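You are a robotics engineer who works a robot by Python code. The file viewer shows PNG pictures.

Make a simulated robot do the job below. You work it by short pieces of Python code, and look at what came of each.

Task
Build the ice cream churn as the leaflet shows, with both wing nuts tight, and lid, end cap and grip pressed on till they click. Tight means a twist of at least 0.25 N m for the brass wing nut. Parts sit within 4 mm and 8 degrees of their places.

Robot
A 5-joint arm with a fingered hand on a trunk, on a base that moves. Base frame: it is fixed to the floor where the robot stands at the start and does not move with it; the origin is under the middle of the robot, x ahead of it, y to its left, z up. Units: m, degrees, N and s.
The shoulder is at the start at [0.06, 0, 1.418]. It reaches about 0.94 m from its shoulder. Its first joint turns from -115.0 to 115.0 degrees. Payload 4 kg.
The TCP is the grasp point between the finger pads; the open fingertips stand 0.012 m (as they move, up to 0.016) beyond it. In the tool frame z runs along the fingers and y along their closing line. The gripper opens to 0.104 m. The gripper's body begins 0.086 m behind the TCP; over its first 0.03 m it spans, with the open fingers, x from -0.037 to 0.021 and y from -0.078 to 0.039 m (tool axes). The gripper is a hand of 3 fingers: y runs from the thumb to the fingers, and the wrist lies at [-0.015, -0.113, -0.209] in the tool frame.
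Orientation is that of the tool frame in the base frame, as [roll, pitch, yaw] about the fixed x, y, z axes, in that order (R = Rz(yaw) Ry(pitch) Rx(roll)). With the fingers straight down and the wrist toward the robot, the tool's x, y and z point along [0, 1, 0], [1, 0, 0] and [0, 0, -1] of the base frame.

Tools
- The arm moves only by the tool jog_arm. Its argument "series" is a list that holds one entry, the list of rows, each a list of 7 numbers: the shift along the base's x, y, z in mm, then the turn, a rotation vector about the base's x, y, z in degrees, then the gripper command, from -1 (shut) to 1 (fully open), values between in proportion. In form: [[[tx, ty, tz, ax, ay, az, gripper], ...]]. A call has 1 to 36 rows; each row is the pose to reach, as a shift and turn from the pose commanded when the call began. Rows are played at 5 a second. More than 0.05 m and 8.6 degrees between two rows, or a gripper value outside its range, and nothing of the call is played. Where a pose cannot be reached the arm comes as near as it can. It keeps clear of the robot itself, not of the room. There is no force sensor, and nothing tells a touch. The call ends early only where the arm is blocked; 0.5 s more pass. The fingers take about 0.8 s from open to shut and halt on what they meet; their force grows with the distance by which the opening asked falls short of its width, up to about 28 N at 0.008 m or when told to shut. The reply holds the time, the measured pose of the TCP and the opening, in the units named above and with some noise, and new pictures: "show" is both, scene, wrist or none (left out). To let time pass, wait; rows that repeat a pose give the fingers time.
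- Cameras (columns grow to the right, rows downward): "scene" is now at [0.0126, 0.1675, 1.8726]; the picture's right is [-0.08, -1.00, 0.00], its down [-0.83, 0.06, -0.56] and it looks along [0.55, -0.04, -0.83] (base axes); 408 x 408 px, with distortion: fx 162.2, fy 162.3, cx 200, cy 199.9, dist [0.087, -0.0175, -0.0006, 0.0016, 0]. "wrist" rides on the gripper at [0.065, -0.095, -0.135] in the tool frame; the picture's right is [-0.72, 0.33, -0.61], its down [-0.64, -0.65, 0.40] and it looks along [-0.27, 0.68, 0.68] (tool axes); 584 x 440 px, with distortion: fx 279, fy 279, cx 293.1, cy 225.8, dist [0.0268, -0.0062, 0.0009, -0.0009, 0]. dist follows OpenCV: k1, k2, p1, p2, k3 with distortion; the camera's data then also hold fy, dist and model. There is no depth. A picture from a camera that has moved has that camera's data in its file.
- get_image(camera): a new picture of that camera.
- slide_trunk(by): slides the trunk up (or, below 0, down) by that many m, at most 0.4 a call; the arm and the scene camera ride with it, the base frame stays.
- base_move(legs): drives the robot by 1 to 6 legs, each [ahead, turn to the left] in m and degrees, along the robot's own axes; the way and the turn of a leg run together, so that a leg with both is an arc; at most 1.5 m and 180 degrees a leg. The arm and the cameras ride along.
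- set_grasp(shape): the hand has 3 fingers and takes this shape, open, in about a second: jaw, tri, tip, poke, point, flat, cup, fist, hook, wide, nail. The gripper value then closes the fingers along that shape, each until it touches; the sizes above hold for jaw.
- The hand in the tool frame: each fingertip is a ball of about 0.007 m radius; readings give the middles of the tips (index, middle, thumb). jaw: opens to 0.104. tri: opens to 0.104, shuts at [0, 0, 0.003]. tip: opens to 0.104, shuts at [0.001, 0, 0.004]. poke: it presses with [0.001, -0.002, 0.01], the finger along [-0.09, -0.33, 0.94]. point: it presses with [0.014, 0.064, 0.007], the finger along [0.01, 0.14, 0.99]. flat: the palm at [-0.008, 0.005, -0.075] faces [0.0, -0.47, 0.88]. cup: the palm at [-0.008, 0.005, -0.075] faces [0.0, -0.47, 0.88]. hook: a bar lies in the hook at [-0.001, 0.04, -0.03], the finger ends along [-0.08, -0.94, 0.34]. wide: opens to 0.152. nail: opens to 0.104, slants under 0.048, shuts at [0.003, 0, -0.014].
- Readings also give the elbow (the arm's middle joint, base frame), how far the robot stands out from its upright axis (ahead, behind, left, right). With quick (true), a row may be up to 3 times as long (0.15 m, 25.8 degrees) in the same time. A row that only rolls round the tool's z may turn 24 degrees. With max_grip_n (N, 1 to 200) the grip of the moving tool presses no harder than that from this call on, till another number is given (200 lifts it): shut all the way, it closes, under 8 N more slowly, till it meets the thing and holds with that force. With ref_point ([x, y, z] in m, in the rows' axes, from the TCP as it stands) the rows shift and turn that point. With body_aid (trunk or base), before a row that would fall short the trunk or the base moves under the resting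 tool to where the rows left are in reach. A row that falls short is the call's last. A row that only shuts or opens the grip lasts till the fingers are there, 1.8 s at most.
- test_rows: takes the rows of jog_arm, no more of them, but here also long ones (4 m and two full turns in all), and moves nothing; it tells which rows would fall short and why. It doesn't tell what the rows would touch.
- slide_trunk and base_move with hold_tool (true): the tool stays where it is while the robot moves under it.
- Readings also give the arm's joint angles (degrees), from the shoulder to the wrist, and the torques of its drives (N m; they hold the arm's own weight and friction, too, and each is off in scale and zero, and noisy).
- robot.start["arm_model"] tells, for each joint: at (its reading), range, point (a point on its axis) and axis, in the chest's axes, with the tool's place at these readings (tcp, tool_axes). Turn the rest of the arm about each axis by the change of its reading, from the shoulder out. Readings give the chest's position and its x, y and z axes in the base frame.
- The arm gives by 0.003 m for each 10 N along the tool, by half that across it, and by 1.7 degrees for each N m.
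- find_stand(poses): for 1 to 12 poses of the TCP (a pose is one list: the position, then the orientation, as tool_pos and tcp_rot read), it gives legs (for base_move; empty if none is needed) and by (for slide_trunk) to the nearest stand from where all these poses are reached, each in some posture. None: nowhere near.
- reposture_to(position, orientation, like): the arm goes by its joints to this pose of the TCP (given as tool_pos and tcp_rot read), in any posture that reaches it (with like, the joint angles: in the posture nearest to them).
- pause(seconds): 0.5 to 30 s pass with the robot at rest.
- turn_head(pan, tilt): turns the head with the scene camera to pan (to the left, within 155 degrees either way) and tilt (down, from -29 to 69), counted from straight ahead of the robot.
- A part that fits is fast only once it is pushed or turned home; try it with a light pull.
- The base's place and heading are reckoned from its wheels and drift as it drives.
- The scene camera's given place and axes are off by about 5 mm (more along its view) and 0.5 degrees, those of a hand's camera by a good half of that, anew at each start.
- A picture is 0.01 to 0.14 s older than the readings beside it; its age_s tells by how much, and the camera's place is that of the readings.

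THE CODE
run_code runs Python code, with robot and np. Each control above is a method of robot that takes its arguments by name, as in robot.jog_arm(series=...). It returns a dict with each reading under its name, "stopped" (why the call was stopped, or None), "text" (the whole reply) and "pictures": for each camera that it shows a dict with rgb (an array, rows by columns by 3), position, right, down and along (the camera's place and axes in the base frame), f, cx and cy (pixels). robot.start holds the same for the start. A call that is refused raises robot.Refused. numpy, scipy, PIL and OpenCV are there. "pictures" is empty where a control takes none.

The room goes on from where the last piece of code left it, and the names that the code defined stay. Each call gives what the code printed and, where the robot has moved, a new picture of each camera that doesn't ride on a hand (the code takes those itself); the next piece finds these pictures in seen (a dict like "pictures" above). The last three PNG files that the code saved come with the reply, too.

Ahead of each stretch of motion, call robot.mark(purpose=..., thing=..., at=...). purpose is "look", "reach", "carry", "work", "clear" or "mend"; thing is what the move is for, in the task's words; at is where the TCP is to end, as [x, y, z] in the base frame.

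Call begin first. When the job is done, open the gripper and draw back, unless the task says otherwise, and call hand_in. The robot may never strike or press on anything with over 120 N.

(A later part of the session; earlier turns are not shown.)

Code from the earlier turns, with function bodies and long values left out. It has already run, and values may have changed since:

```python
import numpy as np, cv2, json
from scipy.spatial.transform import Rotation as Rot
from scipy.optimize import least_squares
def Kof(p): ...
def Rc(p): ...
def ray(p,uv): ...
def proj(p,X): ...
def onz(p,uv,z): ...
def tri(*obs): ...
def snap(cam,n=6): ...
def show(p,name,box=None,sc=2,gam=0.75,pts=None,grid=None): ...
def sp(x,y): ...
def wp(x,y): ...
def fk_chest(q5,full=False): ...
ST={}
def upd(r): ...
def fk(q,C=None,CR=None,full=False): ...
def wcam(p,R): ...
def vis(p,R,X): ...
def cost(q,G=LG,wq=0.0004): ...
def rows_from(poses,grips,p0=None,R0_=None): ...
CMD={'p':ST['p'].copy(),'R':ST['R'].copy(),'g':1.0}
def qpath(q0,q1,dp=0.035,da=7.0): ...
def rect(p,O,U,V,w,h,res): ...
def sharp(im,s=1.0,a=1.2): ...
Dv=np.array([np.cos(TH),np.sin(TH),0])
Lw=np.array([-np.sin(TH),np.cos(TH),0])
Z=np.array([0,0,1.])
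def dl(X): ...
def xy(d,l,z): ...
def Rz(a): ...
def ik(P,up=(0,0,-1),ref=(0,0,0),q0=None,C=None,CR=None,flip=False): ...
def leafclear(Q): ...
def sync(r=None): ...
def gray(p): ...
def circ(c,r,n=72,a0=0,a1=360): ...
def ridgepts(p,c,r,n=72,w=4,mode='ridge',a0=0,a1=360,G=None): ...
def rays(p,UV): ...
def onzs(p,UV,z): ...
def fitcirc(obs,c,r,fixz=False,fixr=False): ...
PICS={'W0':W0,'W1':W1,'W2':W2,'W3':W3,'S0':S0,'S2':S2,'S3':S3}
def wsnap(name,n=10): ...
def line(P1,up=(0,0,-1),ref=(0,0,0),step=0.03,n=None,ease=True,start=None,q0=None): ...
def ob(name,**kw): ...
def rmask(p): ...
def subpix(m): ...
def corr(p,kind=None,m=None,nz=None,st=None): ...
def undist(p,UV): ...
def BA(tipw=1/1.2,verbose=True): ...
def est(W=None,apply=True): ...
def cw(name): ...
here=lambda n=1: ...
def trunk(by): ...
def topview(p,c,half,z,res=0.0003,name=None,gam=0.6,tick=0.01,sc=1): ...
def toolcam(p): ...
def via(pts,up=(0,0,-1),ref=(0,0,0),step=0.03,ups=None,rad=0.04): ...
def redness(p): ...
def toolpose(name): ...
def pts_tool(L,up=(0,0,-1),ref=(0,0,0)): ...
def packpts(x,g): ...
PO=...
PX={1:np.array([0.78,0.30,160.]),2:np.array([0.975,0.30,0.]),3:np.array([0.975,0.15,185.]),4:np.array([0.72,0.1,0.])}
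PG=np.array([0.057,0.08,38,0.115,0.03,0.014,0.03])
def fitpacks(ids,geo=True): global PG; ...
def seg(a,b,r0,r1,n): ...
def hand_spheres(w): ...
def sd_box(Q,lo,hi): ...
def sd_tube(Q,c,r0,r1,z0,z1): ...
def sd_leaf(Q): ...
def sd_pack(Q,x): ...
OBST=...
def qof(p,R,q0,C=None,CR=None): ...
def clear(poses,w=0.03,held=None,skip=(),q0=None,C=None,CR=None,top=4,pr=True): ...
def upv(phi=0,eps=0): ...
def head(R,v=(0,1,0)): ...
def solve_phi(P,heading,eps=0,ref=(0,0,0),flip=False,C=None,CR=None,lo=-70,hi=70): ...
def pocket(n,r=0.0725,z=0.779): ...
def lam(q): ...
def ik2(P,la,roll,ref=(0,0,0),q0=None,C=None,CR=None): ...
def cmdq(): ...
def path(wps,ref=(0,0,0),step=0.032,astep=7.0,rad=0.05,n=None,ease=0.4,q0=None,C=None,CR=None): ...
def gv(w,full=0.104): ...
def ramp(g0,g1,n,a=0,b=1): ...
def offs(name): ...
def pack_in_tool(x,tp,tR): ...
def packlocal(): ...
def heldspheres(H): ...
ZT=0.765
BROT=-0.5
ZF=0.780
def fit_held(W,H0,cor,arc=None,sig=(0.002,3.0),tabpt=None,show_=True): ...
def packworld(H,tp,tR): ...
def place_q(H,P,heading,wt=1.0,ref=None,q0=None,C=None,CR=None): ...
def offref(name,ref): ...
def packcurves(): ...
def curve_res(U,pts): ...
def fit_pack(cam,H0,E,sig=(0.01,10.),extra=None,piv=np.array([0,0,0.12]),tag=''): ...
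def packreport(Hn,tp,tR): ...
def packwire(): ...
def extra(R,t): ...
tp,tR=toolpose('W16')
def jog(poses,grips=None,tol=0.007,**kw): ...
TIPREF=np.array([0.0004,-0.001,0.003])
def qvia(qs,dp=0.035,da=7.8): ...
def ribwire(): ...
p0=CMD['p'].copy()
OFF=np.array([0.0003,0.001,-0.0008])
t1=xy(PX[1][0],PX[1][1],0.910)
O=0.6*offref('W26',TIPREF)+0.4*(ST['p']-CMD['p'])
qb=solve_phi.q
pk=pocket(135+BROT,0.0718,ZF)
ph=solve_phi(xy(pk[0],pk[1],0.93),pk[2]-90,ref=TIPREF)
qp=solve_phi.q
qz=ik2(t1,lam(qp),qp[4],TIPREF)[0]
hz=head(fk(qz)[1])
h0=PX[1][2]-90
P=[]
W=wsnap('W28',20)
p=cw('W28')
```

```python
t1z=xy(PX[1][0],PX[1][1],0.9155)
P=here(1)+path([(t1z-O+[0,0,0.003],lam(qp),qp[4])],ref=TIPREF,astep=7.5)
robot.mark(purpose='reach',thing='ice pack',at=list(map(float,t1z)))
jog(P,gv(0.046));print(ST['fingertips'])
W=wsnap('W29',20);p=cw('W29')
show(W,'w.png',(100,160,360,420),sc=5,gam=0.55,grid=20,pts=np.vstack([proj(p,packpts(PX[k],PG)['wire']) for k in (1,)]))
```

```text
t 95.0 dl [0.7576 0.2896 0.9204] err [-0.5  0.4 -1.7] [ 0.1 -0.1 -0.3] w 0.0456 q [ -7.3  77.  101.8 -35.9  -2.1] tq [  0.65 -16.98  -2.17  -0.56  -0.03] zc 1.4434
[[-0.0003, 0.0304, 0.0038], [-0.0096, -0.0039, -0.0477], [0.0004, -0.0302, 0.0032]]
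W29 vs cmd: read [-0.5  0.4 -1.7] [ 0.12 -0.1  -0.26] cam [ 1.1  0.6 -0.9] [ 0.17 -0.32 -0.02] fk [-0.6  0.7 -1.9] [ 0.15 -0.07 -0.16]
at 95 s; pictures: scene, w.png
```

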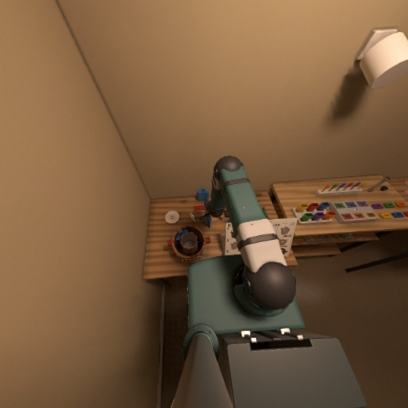

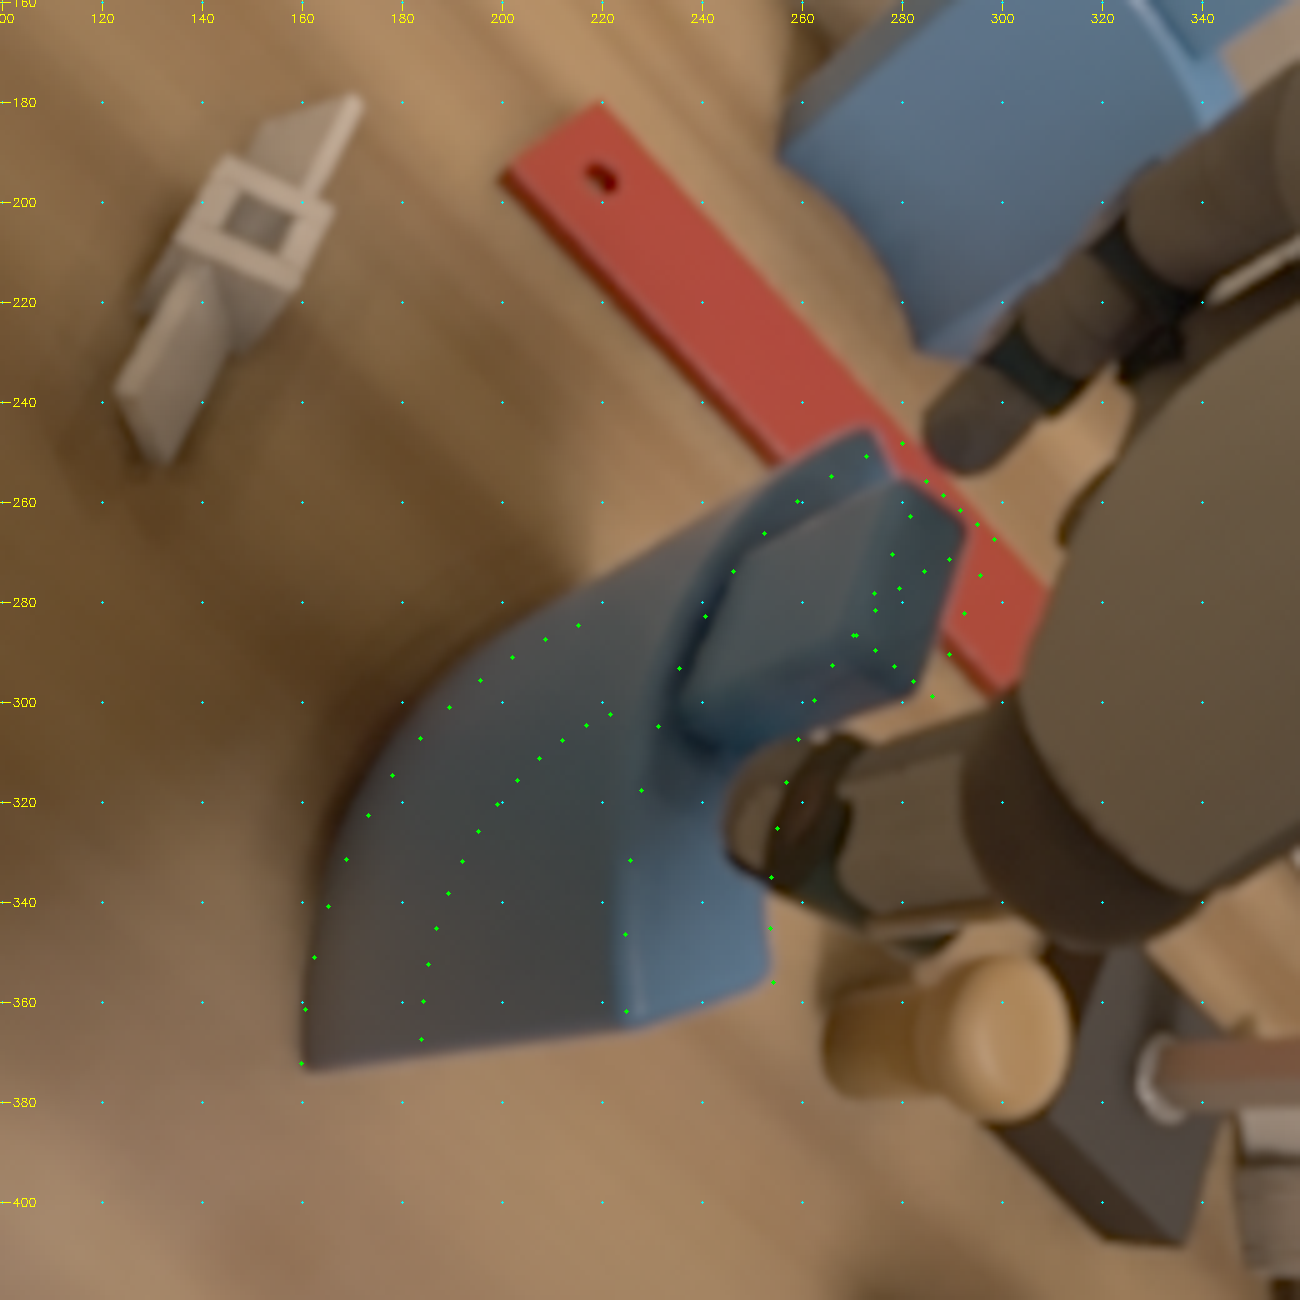

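```python
ob('padC',W29=(151,204),W27=(297.5,172));ob('brL',W29=(220,195.3));ob('shaftfoot',W29=(335,377.5))
PO[1]={'W29':dict(top=(224,365.5),tip=(254,356),bop=(160,374.5),tom=(273.5,244.5),Tom=(279.5,255),Tim=(293.5,265),Tip=(282,299))}
fitpacks([1],geo=False)
def nvec(n): return np.cos(np.radians(n))*Dv+np.sin(np.radians(n))*Lw
g1=xy(PX[1][0],PX[1][1],0.9155)-0.001*nvec(PX[1][2])
O=0.8*offref('W29',TIPREF)+0.2*(ST['p']-CMD['p']);print(O,(g1-O-CMD['p']-CMD['R']@TIPREF)*1e3)
P=path([g1-O],ref=TIPREF,n=1)
jog(P+P,[gv(0.046),-1],max_grip_n=20);print(ST['fingertips'])
H=pack_in_tool(PX[1],CMD['p']+O,CMD['R']);del OBST['pack1']
robot.mark(purpose='carry',thing='ice pack',at=list(map(float,xy(pk[0],pk[1],0.93))))
P=path([xy(PX[1][0],PX[1][1],0.96)-O,xy(0.60,0.45,0.962)-O,xy(pk[0],pk[1],0.945)-O],ref=H[1],rad=0.035);assert clear(P,0.024,heldspheres(H),skip=('table',))>0.005
jog(P,-1);print(ST['fingertips'])
W=wsnap('W30',20);packreport(H,*toolpose('W30'));p=cw('W30')
show(W,'w.png',(80,170,340,420),sc=5.2,gam=0.5,grid=20,pts=np.vstack([proj(toolcam(W),packwire()[::2]@H[0].T+H[1]),proj(p,ribwire())]))
```

```text
{1: array([  0.7559,   0.2926, 102.6278]), 2: array([ 0.9708,  0.2993, -8.3155]), 3: array([ 0.6261,  0.4809, 43.6   ,  0.78  ]), 4: array([  0.7178,   0.0966, -11.8632])} [ 0.0606  0.0816 36.1265  0.1209  0.0248  0.0126  0.0394] rms 0.3840461900773409
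[ 0.0008  0.0006 -0.001 ] [-1.3274  1.7646 -2.5558]
t 96.9 dl [0.7574 0.2912 0.9181] err [ 1.   0.3 -1.4] [ 0.2 -0.  -0.2] w 0.0229 q [ -7.5  77.3 101.5 -35.8  -2. ] tq [  0.4  -16.62  -1.59  -0.56  -0.06] zc 1.4434
[[0.009, 0.0156, 0.0038], [-0.0086, -0.0042, -0.0515], [-0.001, -0.02, 0.0024]]
clear: [('pack3', 19, 13, [-0.002, 0.036, 0.143]), ('can', 25, 14, [-0.008, -0.036, 0.143]), ('studL', 37, 15, [-0.002, 0.036, 0.143]), ('bucket', 39, 15, [-0.002, 0.036, 0.143])]
t 100.5 dl [0.5241 0.4785 1.0983] err [-2.7 -1.  -1.2] [ 0.   0.  -0.1] w 0.0 q [-43.4  43.5 143.8 -44.2  -2.5] tq [  0.08 -11.91  -1.12  -0.57  -0.03] zc 1.4434
[[0.002, 0.0042, 0.0035], [-0.0086, -0.0026, -0.0592], [-0.0018, -0.0044, 0.0024]]
W30 vs cmd: read [-2.7 -1.  -1.2] [ 0.01  0.02 -0.13] cam [-1.   0.2 -0.5] [-0.1  -0.03  0.09] fk [-1.5 -1.2 -1.9] [-0.16  0.07 -0.  ]
(array([0.5238, 0.48  , 0.9456]), np.float64(138.7966182576528), (np.float64(-0.06088011786614472), np.float64(0.09203937178558909)))
bom r84.4 a101.1 z945.5 | bim r63.5 a100.6 z945.6 | bop r80.3 a172.5 z945.6 | bip r59.4 a171.6 z945.6 | tom r84.7 a101.2 z1066.5 | tim r63.7 a100.7 z1066.5 | top r80.5 a172.4 z1066.5 | tip r59.5 a171.5 z1066.5
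at 101 s; pictures: scene, w.png
```

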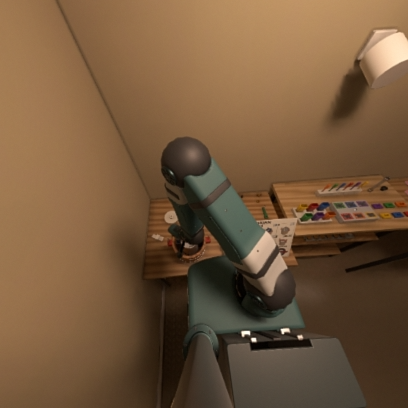

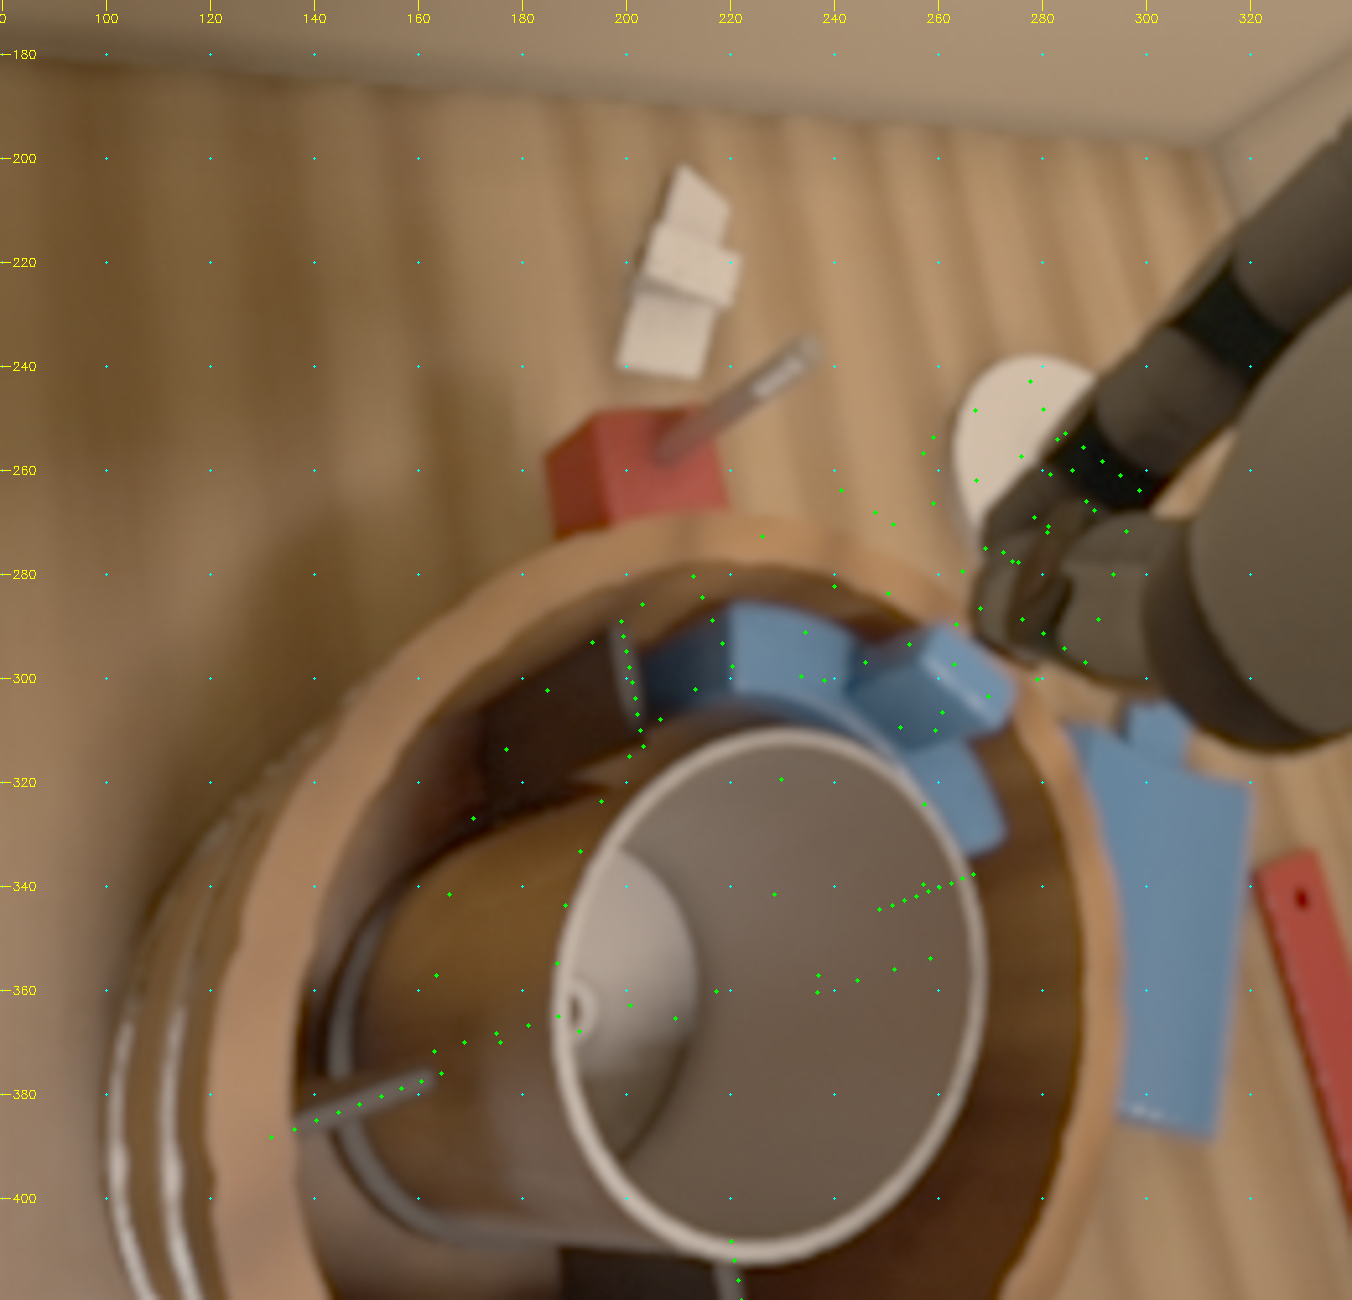

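```python
W=wsnap('W30',30);p=cw('W30')
show(W,'w.png',(160,170,400,440),sc=5,gam=0.55,grid=20)
S=snap('scene',30);S['station']=1;PICS['S30']=S;q=dict(S);q['rgb']=sharp(S['rgb'],1,1);show(q,'s.png',(135,180,255,285),11,gam=0.6,grid=10)
for n,uv,z in[('pad far tip',(211,201),0.775),('pad hub',(213,221),0.785),('pad near',(206,241),0.775),('tab',(302,306),0.775),('c1',(286,308.5),0.79),('c2',(320.5,320.5),0.79),('c3',(313.5,389),0.79),('c4',(295,386),0.79)]: print(n,dl(onz(p,uv,z)))
```

```text
W30 vs cmd: read [-2.7 -1.  -1.2] [ 0.01  0.02 -0.13] cam [-1.   0.2 -0.5] [-0.1  -0.03  0.09] fk [-1.5 -1.2 -1.9] [-0.16  0.07 -0.  ]
pad far tip [0.6799 0.7016 0.775 ]
pad hub [0.6687 0.6537 0.785 ]
pad near [0.6515 0.6177 0.775 ]
tab [0.84   0.4558 0.775 ]
c1 [0.782  0.4606 0.79  ]
c2 [0.8667 0.4159 0.79  ]
c3 [0.7956 0.3081 0.79  ]
c4 [0.7552 0.3288 0.79  ]
at 101 s; pictures: w.png, s.png
```

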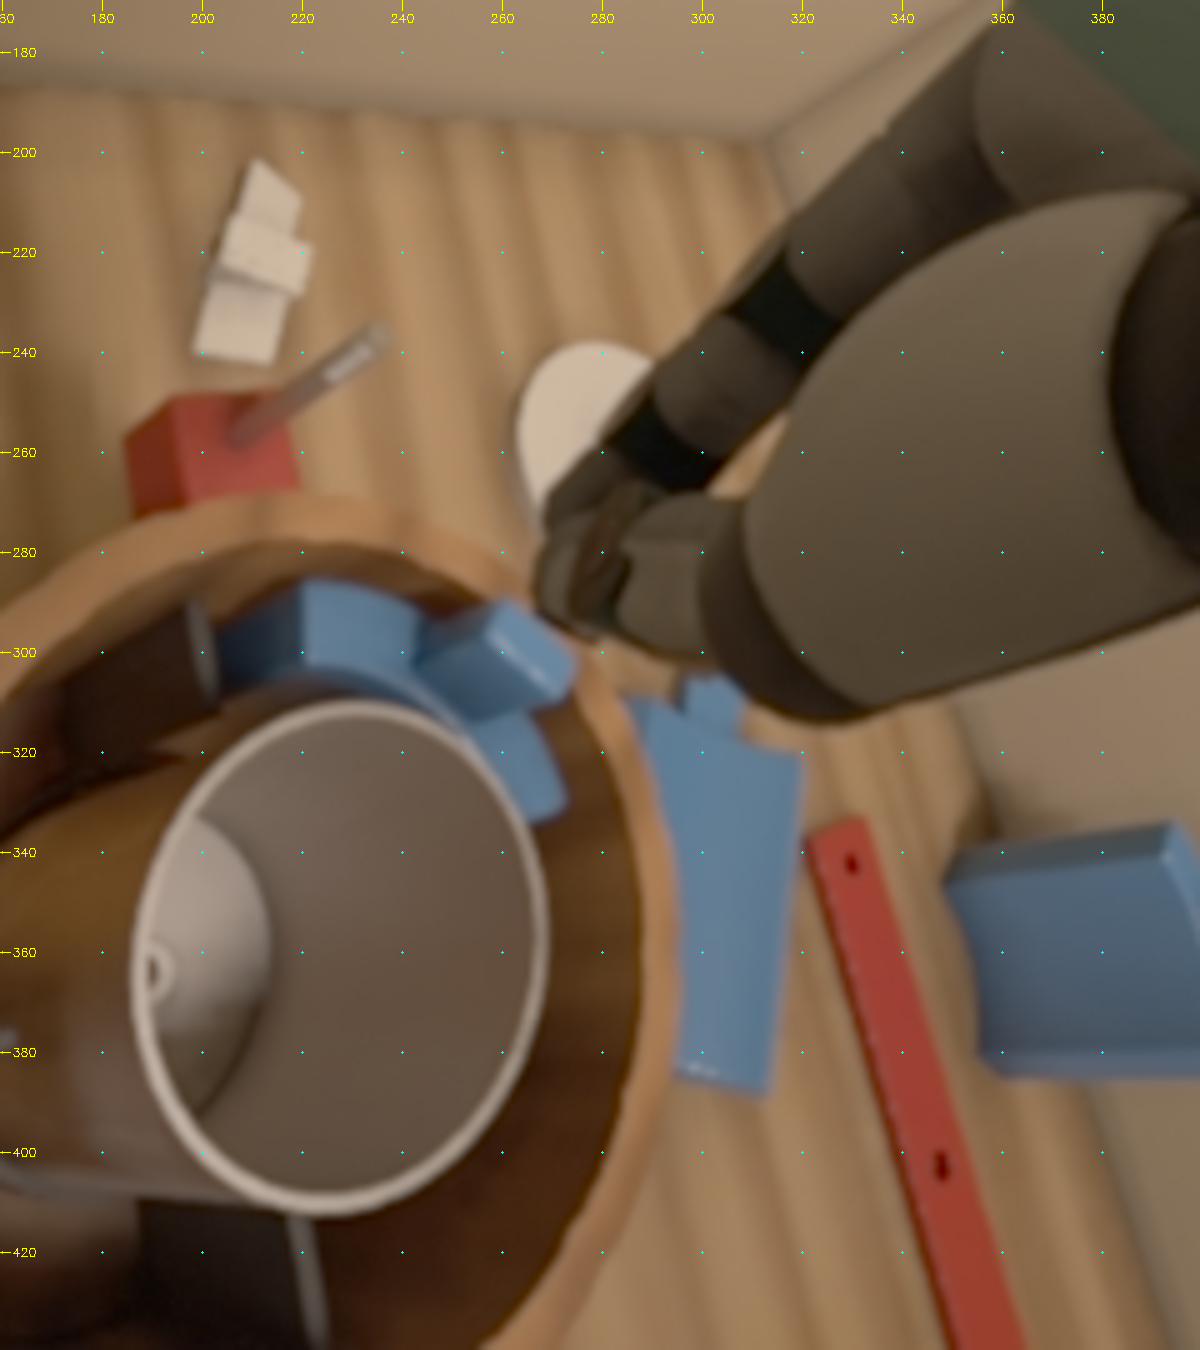

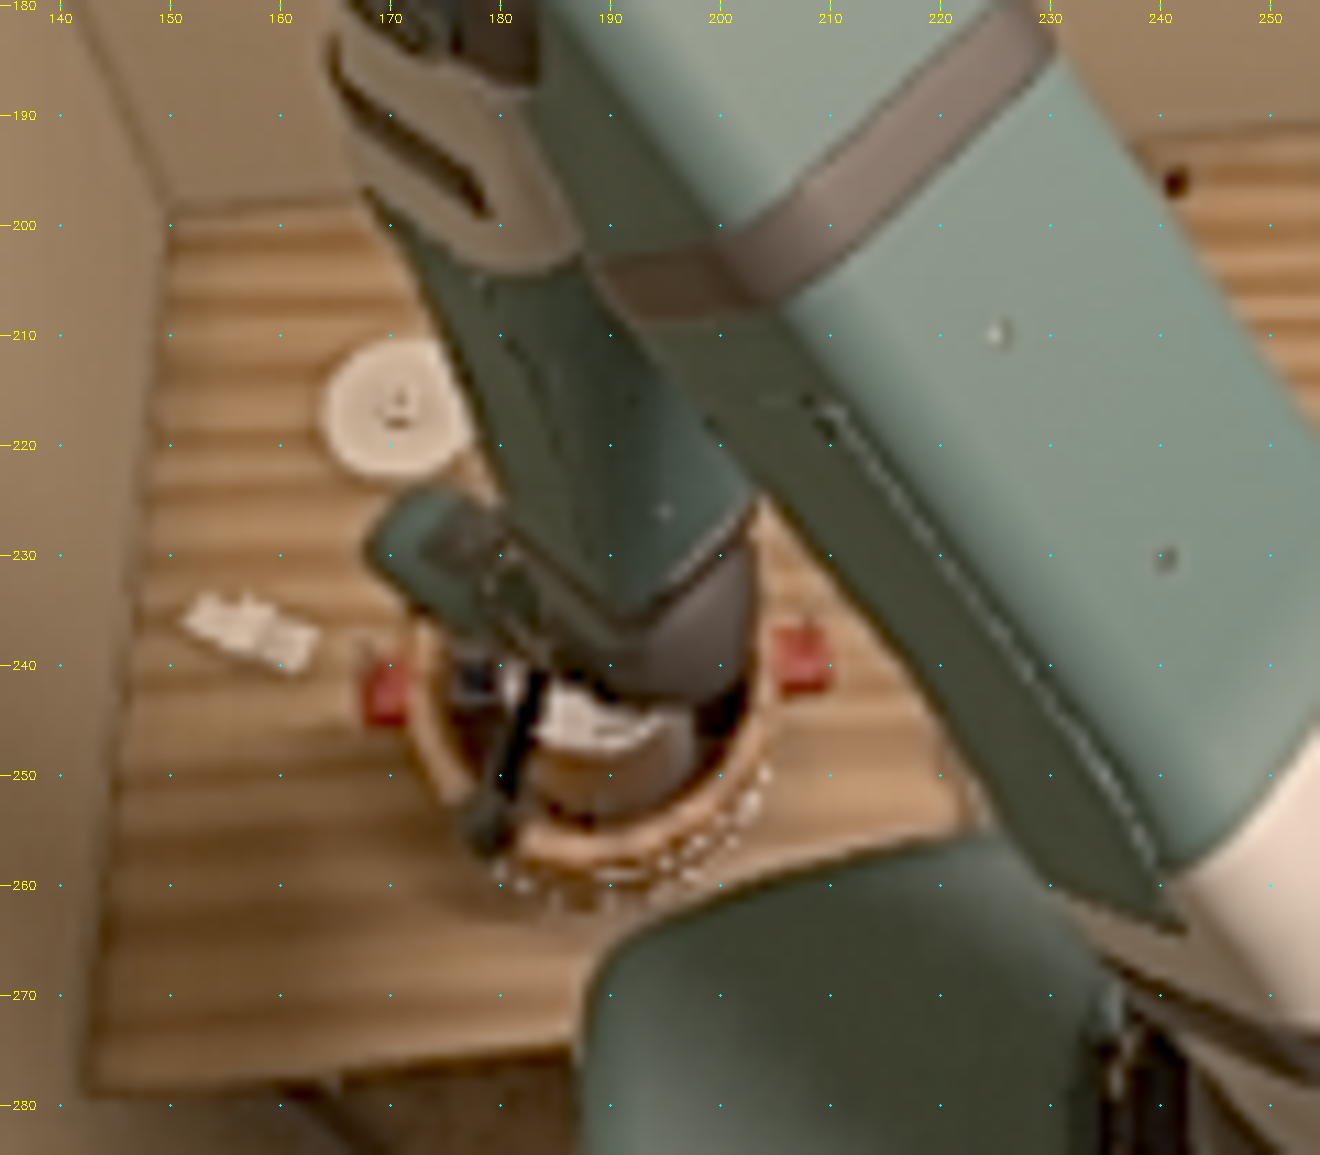

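```python
PX[3]=np.array([0.6261,0.4809,43.6,ZF])
def lying(x):
    "x=(d,l of the foot's middle, axis heading, roll): world pose of a pack lying on its round side"
    u=nvec(x[2]);R=np.c_[-Z,np.cross(u,-Z),u];R=Rot.from_rotvec(u*np.radians(x[3])).as_matrix()@R
    c=xy(x[0],x[1],ZT+PG[1]);return R,c+R[:,0]*(PG[0]+PG[1])/2
def fit_lying(x0,obs):
    L=packlocal()
    def f(x):
        R,t=lying(x);return np.concatenate([(proj(cw(im),np.array([L[k] for k in o])@R.T+t)-np.array(list(o.values()))).ravel() for im,o in obs.items()]+[[x[3]/3]])
    s=least_squares(f,x0,x_scale=[1e-3,1e-3,1,1]);print(s.x,np.sqrt(np.mean(s.fun**2)));return s.x
XL=np.array([0.77,0.325,57,0]);R,t=lying(XL);L=packlocal();print({k:proj(p,R@L[k]+t).round() for k in L if k!='wire'})
```

```text
{'bip': array([289., 380.]), 'tip': array([299., 312.]), 'Tip': array([305., 300.]), 'bop': array([278., 378.]), 'top': array([289., 312.]), 'Top': array([301., 301.]), 'bim': array([318., 389.]), 'tim': array([324., 324.]), 'Tim': array([313., 304.]), 'bom': array([317., 391.]), 'tom': array([323., 327.]), 'Tom': array([309., 305.])}
at 101 s; pictures: none, as the robot has not moved
```

```python
LO={'W30':dict(tip=(286,308.5),tim=(320.5,320.5),bim=(313,388.5),Tip=(297,305))}
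LO={'W30':dict(tim=(320.5,320.5),bim=(313,388.5),top=(285,309))}
XL=fit_lying(np.array([0.76,0.335,57,0]),LO)
def sd_lying(Q):
    R,t=lying(XL);P=(xy(Q[:,0:1],Q[:,1:2],Q[:,2:3])-t)@R;return sd_pack(P,[0,0,0,0])
OBST['pack1']=sd_lying
def lpt(s,lat,z,x=None):
    x=XL if x is None else x;return xy(x[0],x[1],z)+s*nvec(x[2])+lat*nvec(x[2]+90)
SH=np.array([0,0,0.003])
a=lpt(0.014,0.048+0.007+0.014,0.783);print(dl(a))
for la,ro in((0,-50),(-8,-50),(0,-65),(-5,120)):
    q,e=ik2(a,la,ro,SH);print(la,ro,q,e,head(fk(q)[1]));clear([fk(q)],0.0,q0=q)
```

```text
[ 0.7596  0.3331 56.5017 -0.2427] 0.7563162178164698
[0.7098 0.3829 0.783 ]
0 -50 [-23.1456 104.3673  49.638   25.9947 -50.    ] 5.034405433428661e-16 72.06400720843321
clear: [('pack1', 5, 0, [-0.012, 0.015, -0.01]), ('table', 11, 0, [0.007, 0.015, -0.01]), ('bucket', 18, 0, [-0.008, -0.052, -0.112]), ('can', 20, 0, [0.068, -0.103, -0.143])]
-8 -50 [-23.1456 114.0559  28.2062  45.7379 -50.    ] 9.623302769313212e-15 77.3015963642015
clear: [('pack1', 5, 0, [-0.012, 0.015, -0.01]), ('table', 8, 0, [-0.012, 0.015, -0.01]), ('bucket', 23, 0, [0.007, 0.015, -0.01]), ('can', 38, 0, [0.068, -0.103, -0.143])]
0 -65 [-24.1767 103.4654  52.1025  24.4322 -65.    ] 3.6821932062951477e-16 88.09791206532901
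clear: [('bucket', 9, 0, [-0.007, -0.03, -0.108]), ('pack1', 10, 0, [-0.012, 0.015, -0.01]), ('table', 11, 0, [0.007, 0.015, -0.01]), ('can', 22, 0, [0.068, -0.103, -0.143])]
-5 120 [-17.9088  98.9984  65.1496  20.852  120.    ] 3.008294692445994e-14 -106.21440740250574
clear: [('pack1', 0, 0, [0.007, 0.015, -0.01]), ('table', 11, 0, [0.007, 0.015, -0.01]), ('bucket', 12, 0, [-0.014, -0.045, -0.139]), ('pack3', 52, 0, [-0.008, -0.052, -0.112])]
at 101 s; pictures: none, as the robot has not moved
```

```python
a=lpt(0.012,0.048+0.007+0.010,0.783)
robot.mark(purpose='mend',thing='ice pack',at=list(map(float,a)))
P=path([(xy(0.66,0.42,1.04),10,-40),(a+[0,0,0.15]-OFF,-3,-55)],ref=SH);assert clear(P,0.0)>0.01
jog(P,gv(0.004),max_grip_n=10)
W=wsnap('W31',20);p=cw('W31');R,t=lying(XL)
show(W,'w.png',(0,100,440,440),sc=3.3,gam=0.55,grid=20,pts=proj(p,packwire()@R.T+t))
```

```text
clear: [('bucket', 33, 10, [0.007, 0.015, -0.01]), ('pack3', 63, 10, [0.007, 0.023, -0.022]), ('can', 75, 9, [0.007, 0.015, -0.01]), ('studL', 115, 3, [0.007, 0.015, -0.01])]
t 103.2 dl [0.7123 0.3797 0.9336] err [-0.2  0.  -2.5] [-0.   0.3 -0.3] w 0.003 q [-23.   78.5  77.2  27.4 -54.7] tq [ -0.19 -18.92  -3.97  -0.07  -0.07] zc 1.4434
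W31 vs cmd: read [-0.2  0.  -2.5] [-0.02  0.3  -0.34] cam [ 1.3  0.4 -1.4] [ 0.08  0.03 -0.14] fk [ 0.1  1.1 -2.8] [-0.01  0.11 -0.15]
at 103 s; pictures: scene, w.png
```

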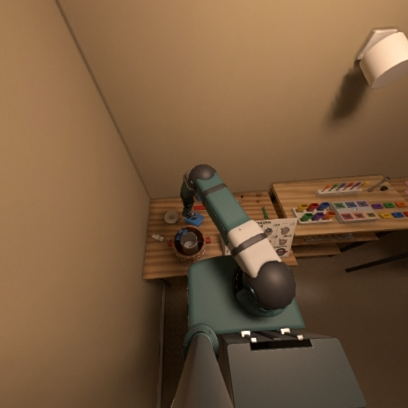

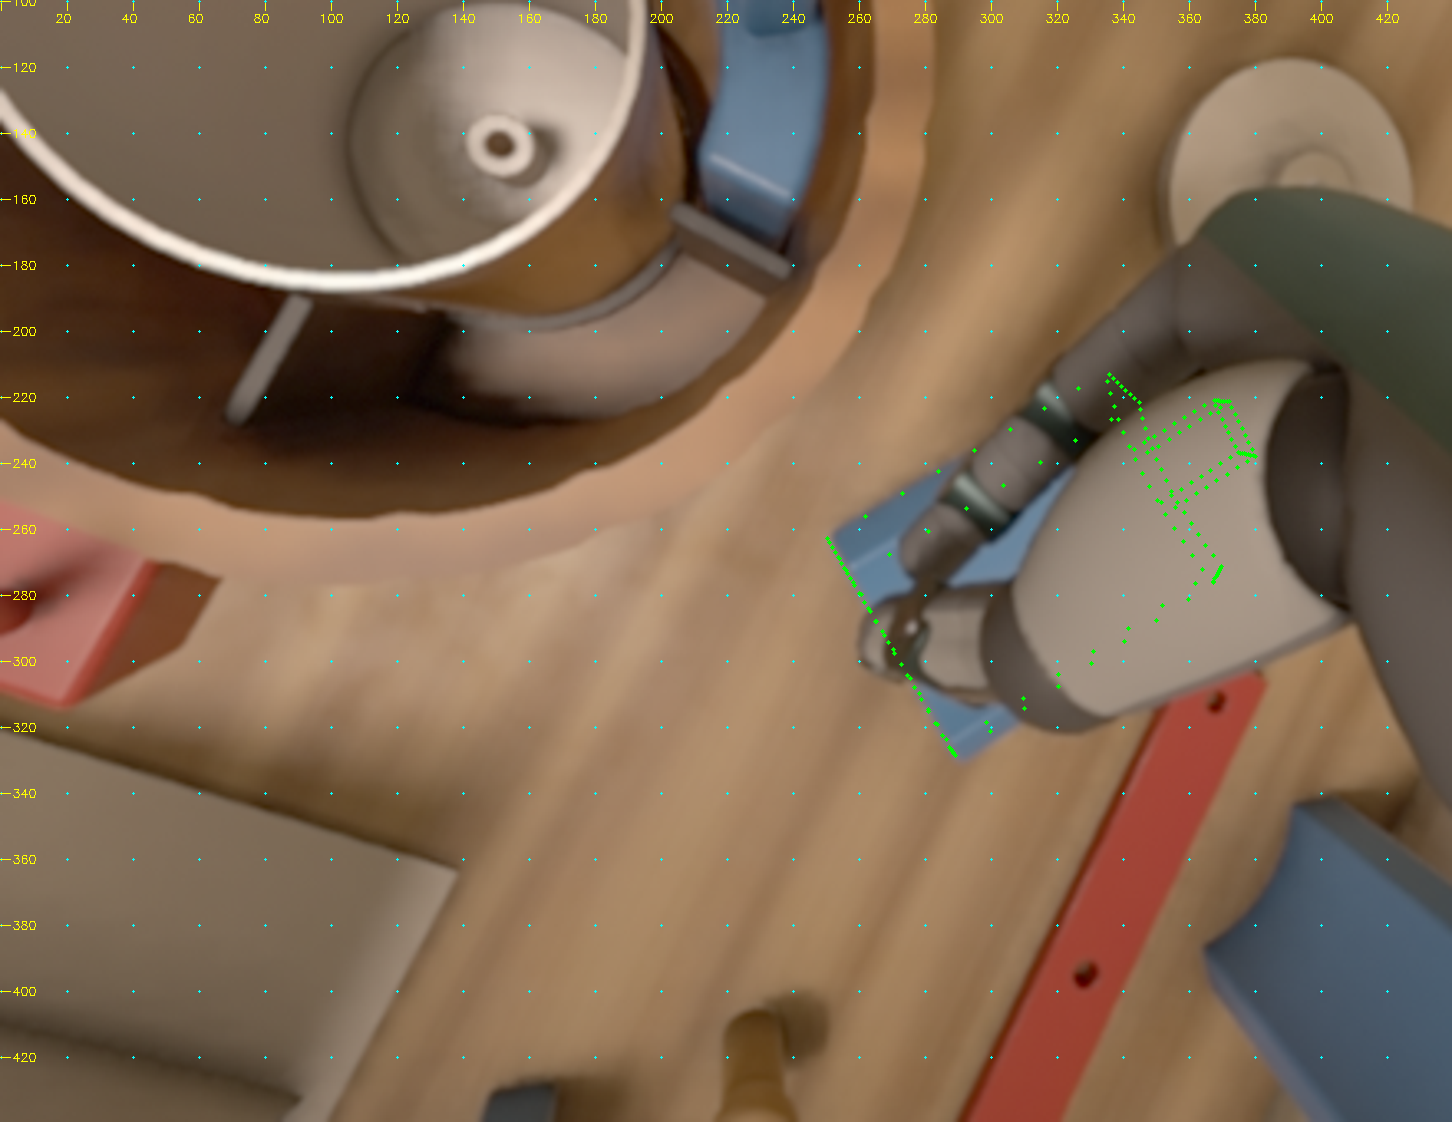

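```python
ob('boss2',W31=(151.3,143.7),W23=(76.5,386),W24=(82,403.5),W25=(123.5,403.3))
ob('brL',W31=(368,312));ob('brM',W31=(328.7,394.7));ob('leafbackL',W31=(139,364))
piv=lpt(0.12,0,0.783)
def rotp(X,a): return piv+Rz(a)@(X-piv)
c0=lpt(0.012,0.048+0.007,0.783)
P=path([a-OFF],ref=SH,step=0.03);qa=path.q
P+=path([rotp(c0,x)-OFF for x in(0,10,19,28)],ref=SH,step=0.012,q0=qa,rad=0.005,ease=0.2);qa=path.q
assert clear(P,0.004,skip=('pack1','table'))>0.008
XL2=XL.copy();XL2[:2]=dl(rotp(lpt(0,0,0.783),28))[:2];XL2[2]+=28;print(XL2)
tab=lpt(0.148,0,0.777,XL2)
ph=solve_phi(tab,XL2[2]-90,ref=TIPREF);qt=solve_phi.q;print(ph,qt,solve_phi.e)
P2=path([rotp(c0,28)+[0,0,0.05]-0.008*Dv,(tab+[0,0,0.075]-OFF,lam(qt),qt[4])],ref=SH,q0=qa,rad=0.02)
XL=XL2;assert clear(P2[1:],0.03,q0=qa)>0.005
jog(P+P2,[gv(0.004)]*len(P)+ramp(gv(0.004),gv(0.046),len(P2),0.4,0.9))
W=wsnap('W32',20);p=cw('W32');R,t=lying(XL)
show(W,'w.png',(100,160,440,440),sc=4.2,gam=0.55,grid=20,pts=proj(p,packwire()[::2]@R.T+t))
```

```text
clear: [('bucket', 24, 5, [-0.008, -0.052, -0.112]), ('can', 29, 5, [0.068, -0.103, -0.143]), ('pack3', 48, 5, [0.044, -0.092, -0.146]), ('lid', 84, 6, [-0.006, 0.014, -0.1])]
[ 0.8143  0.3137 84.5017 -0.2427]
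20.891951080919046 [-20.9029 111.6943  45.8879 -19.3302  32.3908] 9.26563693115638e-09
clear: [('pack1', 21, 0, [-0.012, 0.028, -0.01]), ('table', 47, 0, [-0.012, 0.028, -0.01]), ('bucket', 72, 14, [-0.015, -0.07, -0.153]), ('pack3', 78, 7, [0.068, -0.103, -0.143])]
t 109.3 dl [0.8292 0.4589 0.8548] err [ 0.8 -0.2 -0.8] [ 0.2  0.1 -0.1] w 0.0437 q [-20.9  95.6  67.9 -25.2  32.5] tq [ -0.28 -18.96  -4.48  -0.66  -0.07] zc 1.4434
W32 vs cmd: read [ 0.8 -0.2 -0.8] [ 0.16  0.14 -0.11] cam [ 1.3 -0.1 -0. ] [ 0.   -0.06 -0.05] fk [ 0.4  0.2 -2. ] [ 0.07  0.05 -0.07]
at 109 s; pictures: scene, w.png
```

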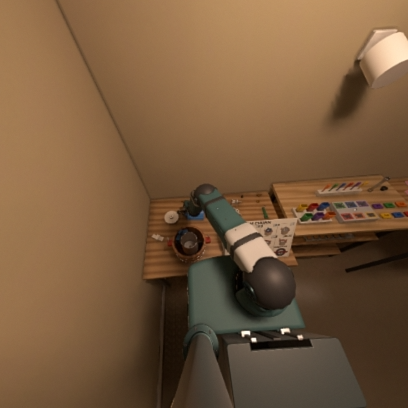

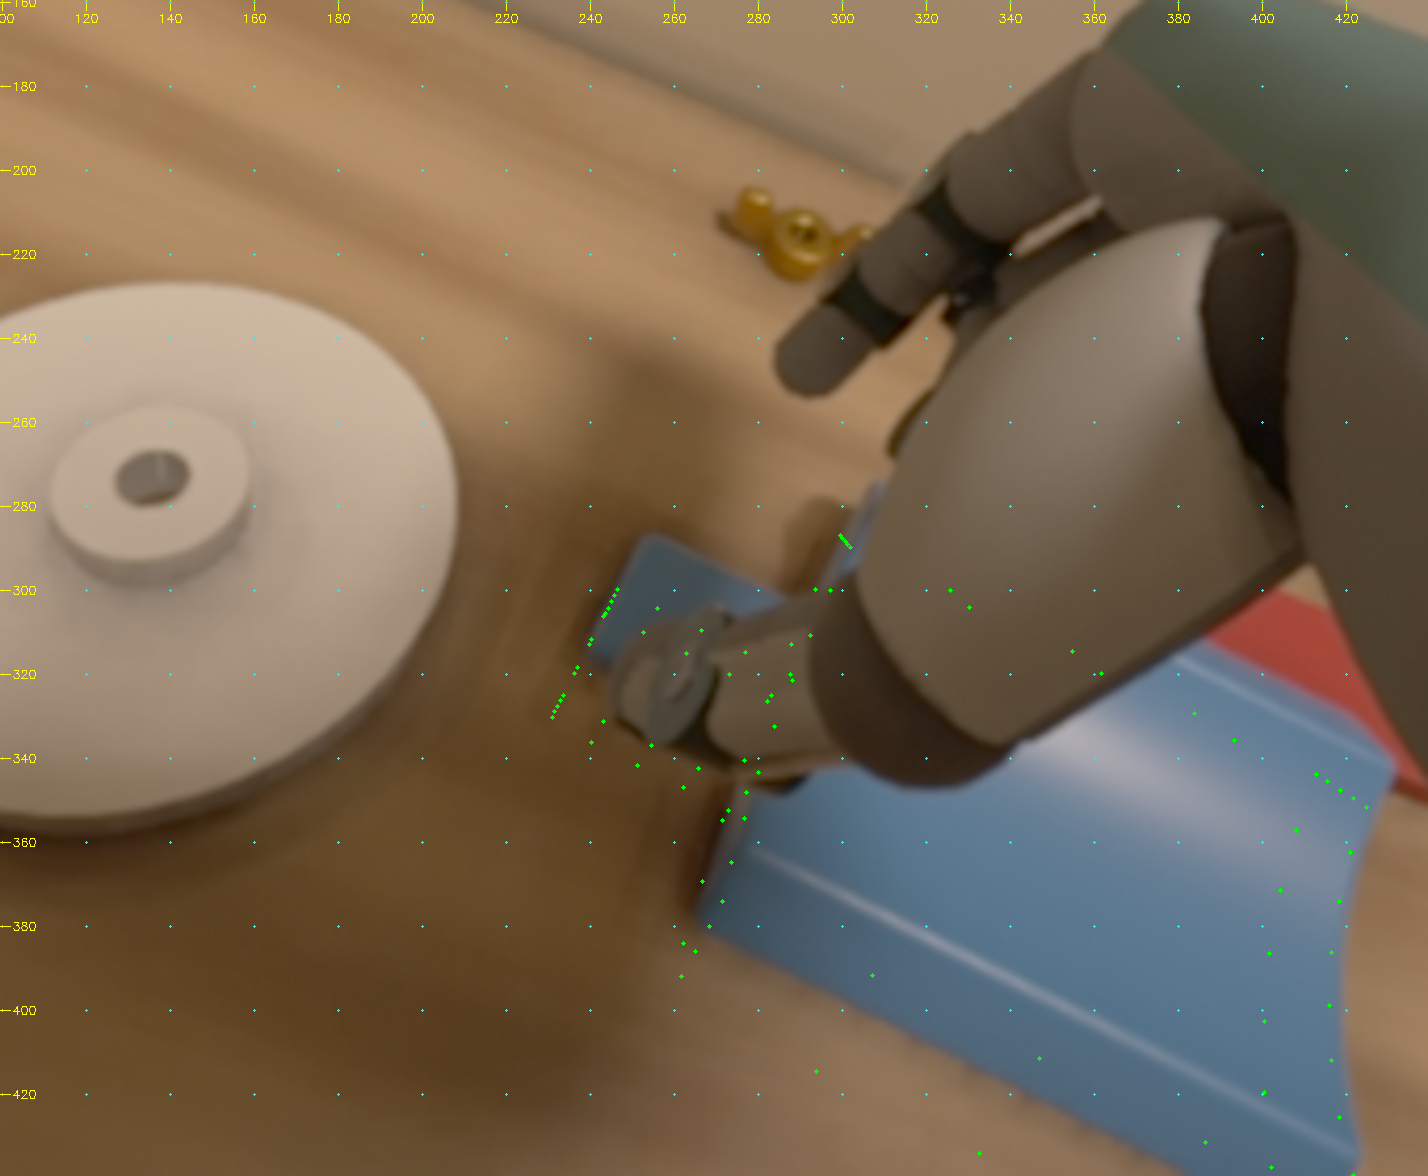

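```python
ob('lidhole',W32=(135.8,273.3));ob('nut1',W32=(290.5,215.5),S3=(180.3,183.7))
XL=fit_lying(XL,{'W32':dict(Tim=(254.5,286),Tip=(239,316),top=(264.5,380),tip=(277,361),bim=(432,342),bip=(424,436),tim=(308,274))})
R,t=lying(XL);tab=R@np.array([-0.0005,0,0.149])+t;print(dl(tab))
O=0.7*offref('W32',TIPREF)+0.3*(ST['p']-CMD['p']);print(O)
ph=solve_phi(tab,XL[2]-90,ref=TIPREF);qt=solve_phi.q;print(ph,qt)
P=path([(tab+[0,0,0.035]-O,lam(qt),qt[4]),tab-O],ref=TIPREF,n=5,rad=0.008);assert clear(P,0.044,skip=('table',))>0.002
jog(P,gv(0.044))
W=wsnap('W33',20);p=cw('W33');tp,tR=toolpose('W33');print('tips in pack frame',(((W['tips']@tR.T+tp)-t)@R*1e3).round(1))
show(W,'w.png',(180,180,400,400),sc=5.5,gam=0.55,grid=20,pts=proj(p,packwire()@R.T+t))
```

```text
[ 0.8168  0.3125 84.142  -8.3035] 1.8387546937084693
[0.8421 0.4597 0.7767]
[ 0.0012 -0.0002 -0.0003]
20.726533793582117 [-20.3689 113.7382  40.4382 -15.8534  32.1574]
clear: [('pack1', -1, 4, [-0.012, 0.039, -0.022]), ('bucket', 27, 4, [-0.015, -0.113, -0.209]), ('lid', 40, 4, [0.0, -0.033, -0.01]), ('pack3', 55, 4, [-0.015, -0.113, -0.209])]
Traceback (most recent call last):
  File "code66", line 7, in <module>
    P=path([(tab+[0,0,0.035]-O,lam(qt),qt[4]),tab-O],ref=TIPREF,n=5,rad=0.008);assert clear(P,0.044,skip=('table',))>0.002
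                                                                                      ^^^^^^^^^^^^^^^^^^^^^^^^^^^^^^^^^^^^
AssertionError
at 109 s; pictures: none, as the robot has not moved
```

```python
_hs=hand_spheres
def hand_spheres(w):
    S=_hs(w)
    if ST['shape'] in('tip','nail'):
        S=S.copy();S[:6,0]=np.linspace(0.001,0.007,6)
        S[6:12]=np.array(seg([-0.009,-0.004,-0.047],[-0.011,0.016,-0.036],0.007,0.009,3)+seg([-0.011,0.026,-0.048],[-0.012,0.028,-0.08],0.01,0.014,3))
    return S
EL=dict(Vim=[(262,289.5),(283,300.5)],Ti=[(248,295),(241,310)],vop=[(280,388),(320,409),(365,434)],vip=[(285,365),(330,388.5),(380,414),(415,431)],vim=[(385,318),(410,330),(426,338)],bi=[(426,352),(420,372),(418.5,395),(421,422)],to=[(267,371),(273,354),(298,292),(305,278)],vom=[(392,314),(418,327)])
p=cw('W32')
def extra(R,t):
    c=t-R[:,0]*(PG[0]+PG[1])/2;return [(c[2]-ZT-PG[1])/0.001,R[2,2]/0.01]
R,t=fit_pack(p,lying(XL),EL,sig=(0.02,15),extra=extra)
L=packlocal();print({k:dl(R@L[k]+t) for k in('bom','bop','Tim','Tip','Tom','Top')},'axis',head(R,(0,0,1)),'roll',np.degrees(R[2,1]))
show(W,'w.png',(220,250,440,440),sc=5.5,gam=0.55,pts=proj(p,packwire()@R.T+t))
```

```text
fit [-0.7  1.3  3.6] [ 0.3 -0.6  0.2] sd [0.4 0.4 1.1] [0.5 0.7 0.3] rms 1.34
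{'bom': array([0.8729, 0.3078, 0.7913]), 'bop': array([0.7783, 0.3173, 0.7767]), 'Tim': array([0.8535, 0.4709, 0.7884]), 'Tip': array([0.8291, 0.4733, 0.7846]), 'Tom': array([0.8555, 0.4708, 0.7759]), 'Top': array([0.831 , 0.4732, 0.7721])} axis 84.30598749213364 roll -8.720920178030998
at 109 s; pictures: w.png
```

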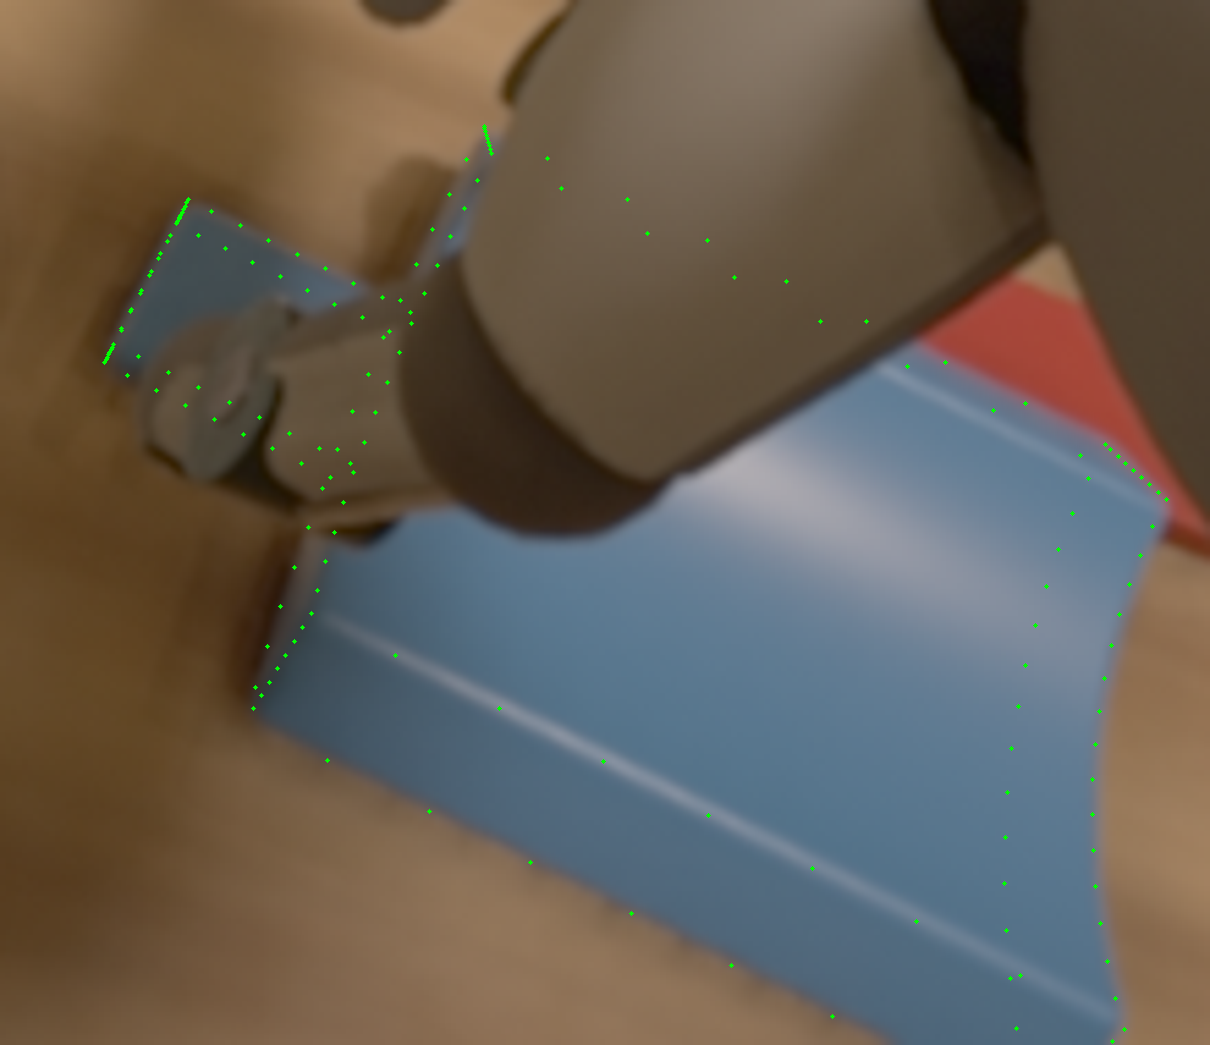

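```python
PL=(R,t);OBST['pack1']=lambda Q:sd_pack((xy(Q[:,0:1],Q[:,1:2],Q[:,2:3])-PL[1])@PL[0],[0,0,0,0])
tab=R@np.array([-0.0005,0,0.148])+t;print(dl(tab))
ph=solve_phi(tab,head(R,(0,0,1))-90,eps=-4,ref=TIPREF);qt=solve_phi.q;print(ph,qt)
P=path([(tab+[0,0,0.035]-O,lam(qt),qt[4]),tab-O],ref=TIPREF,n=5,rad=0.008);assert clear(P,0.044,skip=('table',))>0.002
jog(P,gv(0.044))
W=wsnap('W33',20);p=cw('W33');tp,tR=toolpose('W33');print('tips in pack frame',(((W['tips']@tR.T+tp)-t)@R*1e3).round(1))
show(W,'w.png',(180,180,400,400),sc=5.5,gam=0.55,grid=20,pts=proj(p,packwire()@R.T+t))
```

```text
[0.841  0.4598 0.7806]
22.421244142590492 [-20.4236 113.249   44.0142 -23.2809  31.9232]
clear: [('pack1', 8, 4, [-0.011, 0.016, -0.036]), ('bucket', 14, 4, [-0.015, -0.113, -0.209]), ('lid', 40, 4, [0.0, -0.033, -0.01]), ('pack3', 44, 4, [-0.015, -0.113, -0.209])]
t 110.8 dl [0.841  0.4604 0.7831] err [ 1.1  2.2 -0.5] [-0.1  0.2  0.1] w 0.0435 q [-20.5 113.3  44.  -23.1  31.9] tq [  0.51 -16.99  -5.1   -0.72  -0.05] zc 1.4434
W33 vs cmd: read [ 1.1  2.2 -0.5] [-0.09  0.25  0.11] cam [ 0.9  1.2 -0.4] [-0.2   0.16  0.11] fk [ 0.   0.6 -1.2] [-0.04  0.22  0.07]
tips in pack frame [[  3.1 -28.6 149.6]
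 [-44.2  -0.7 123. ]
 [ -2.   29.6 148.8]]
at 111 s; pictures: scene, w.png
```

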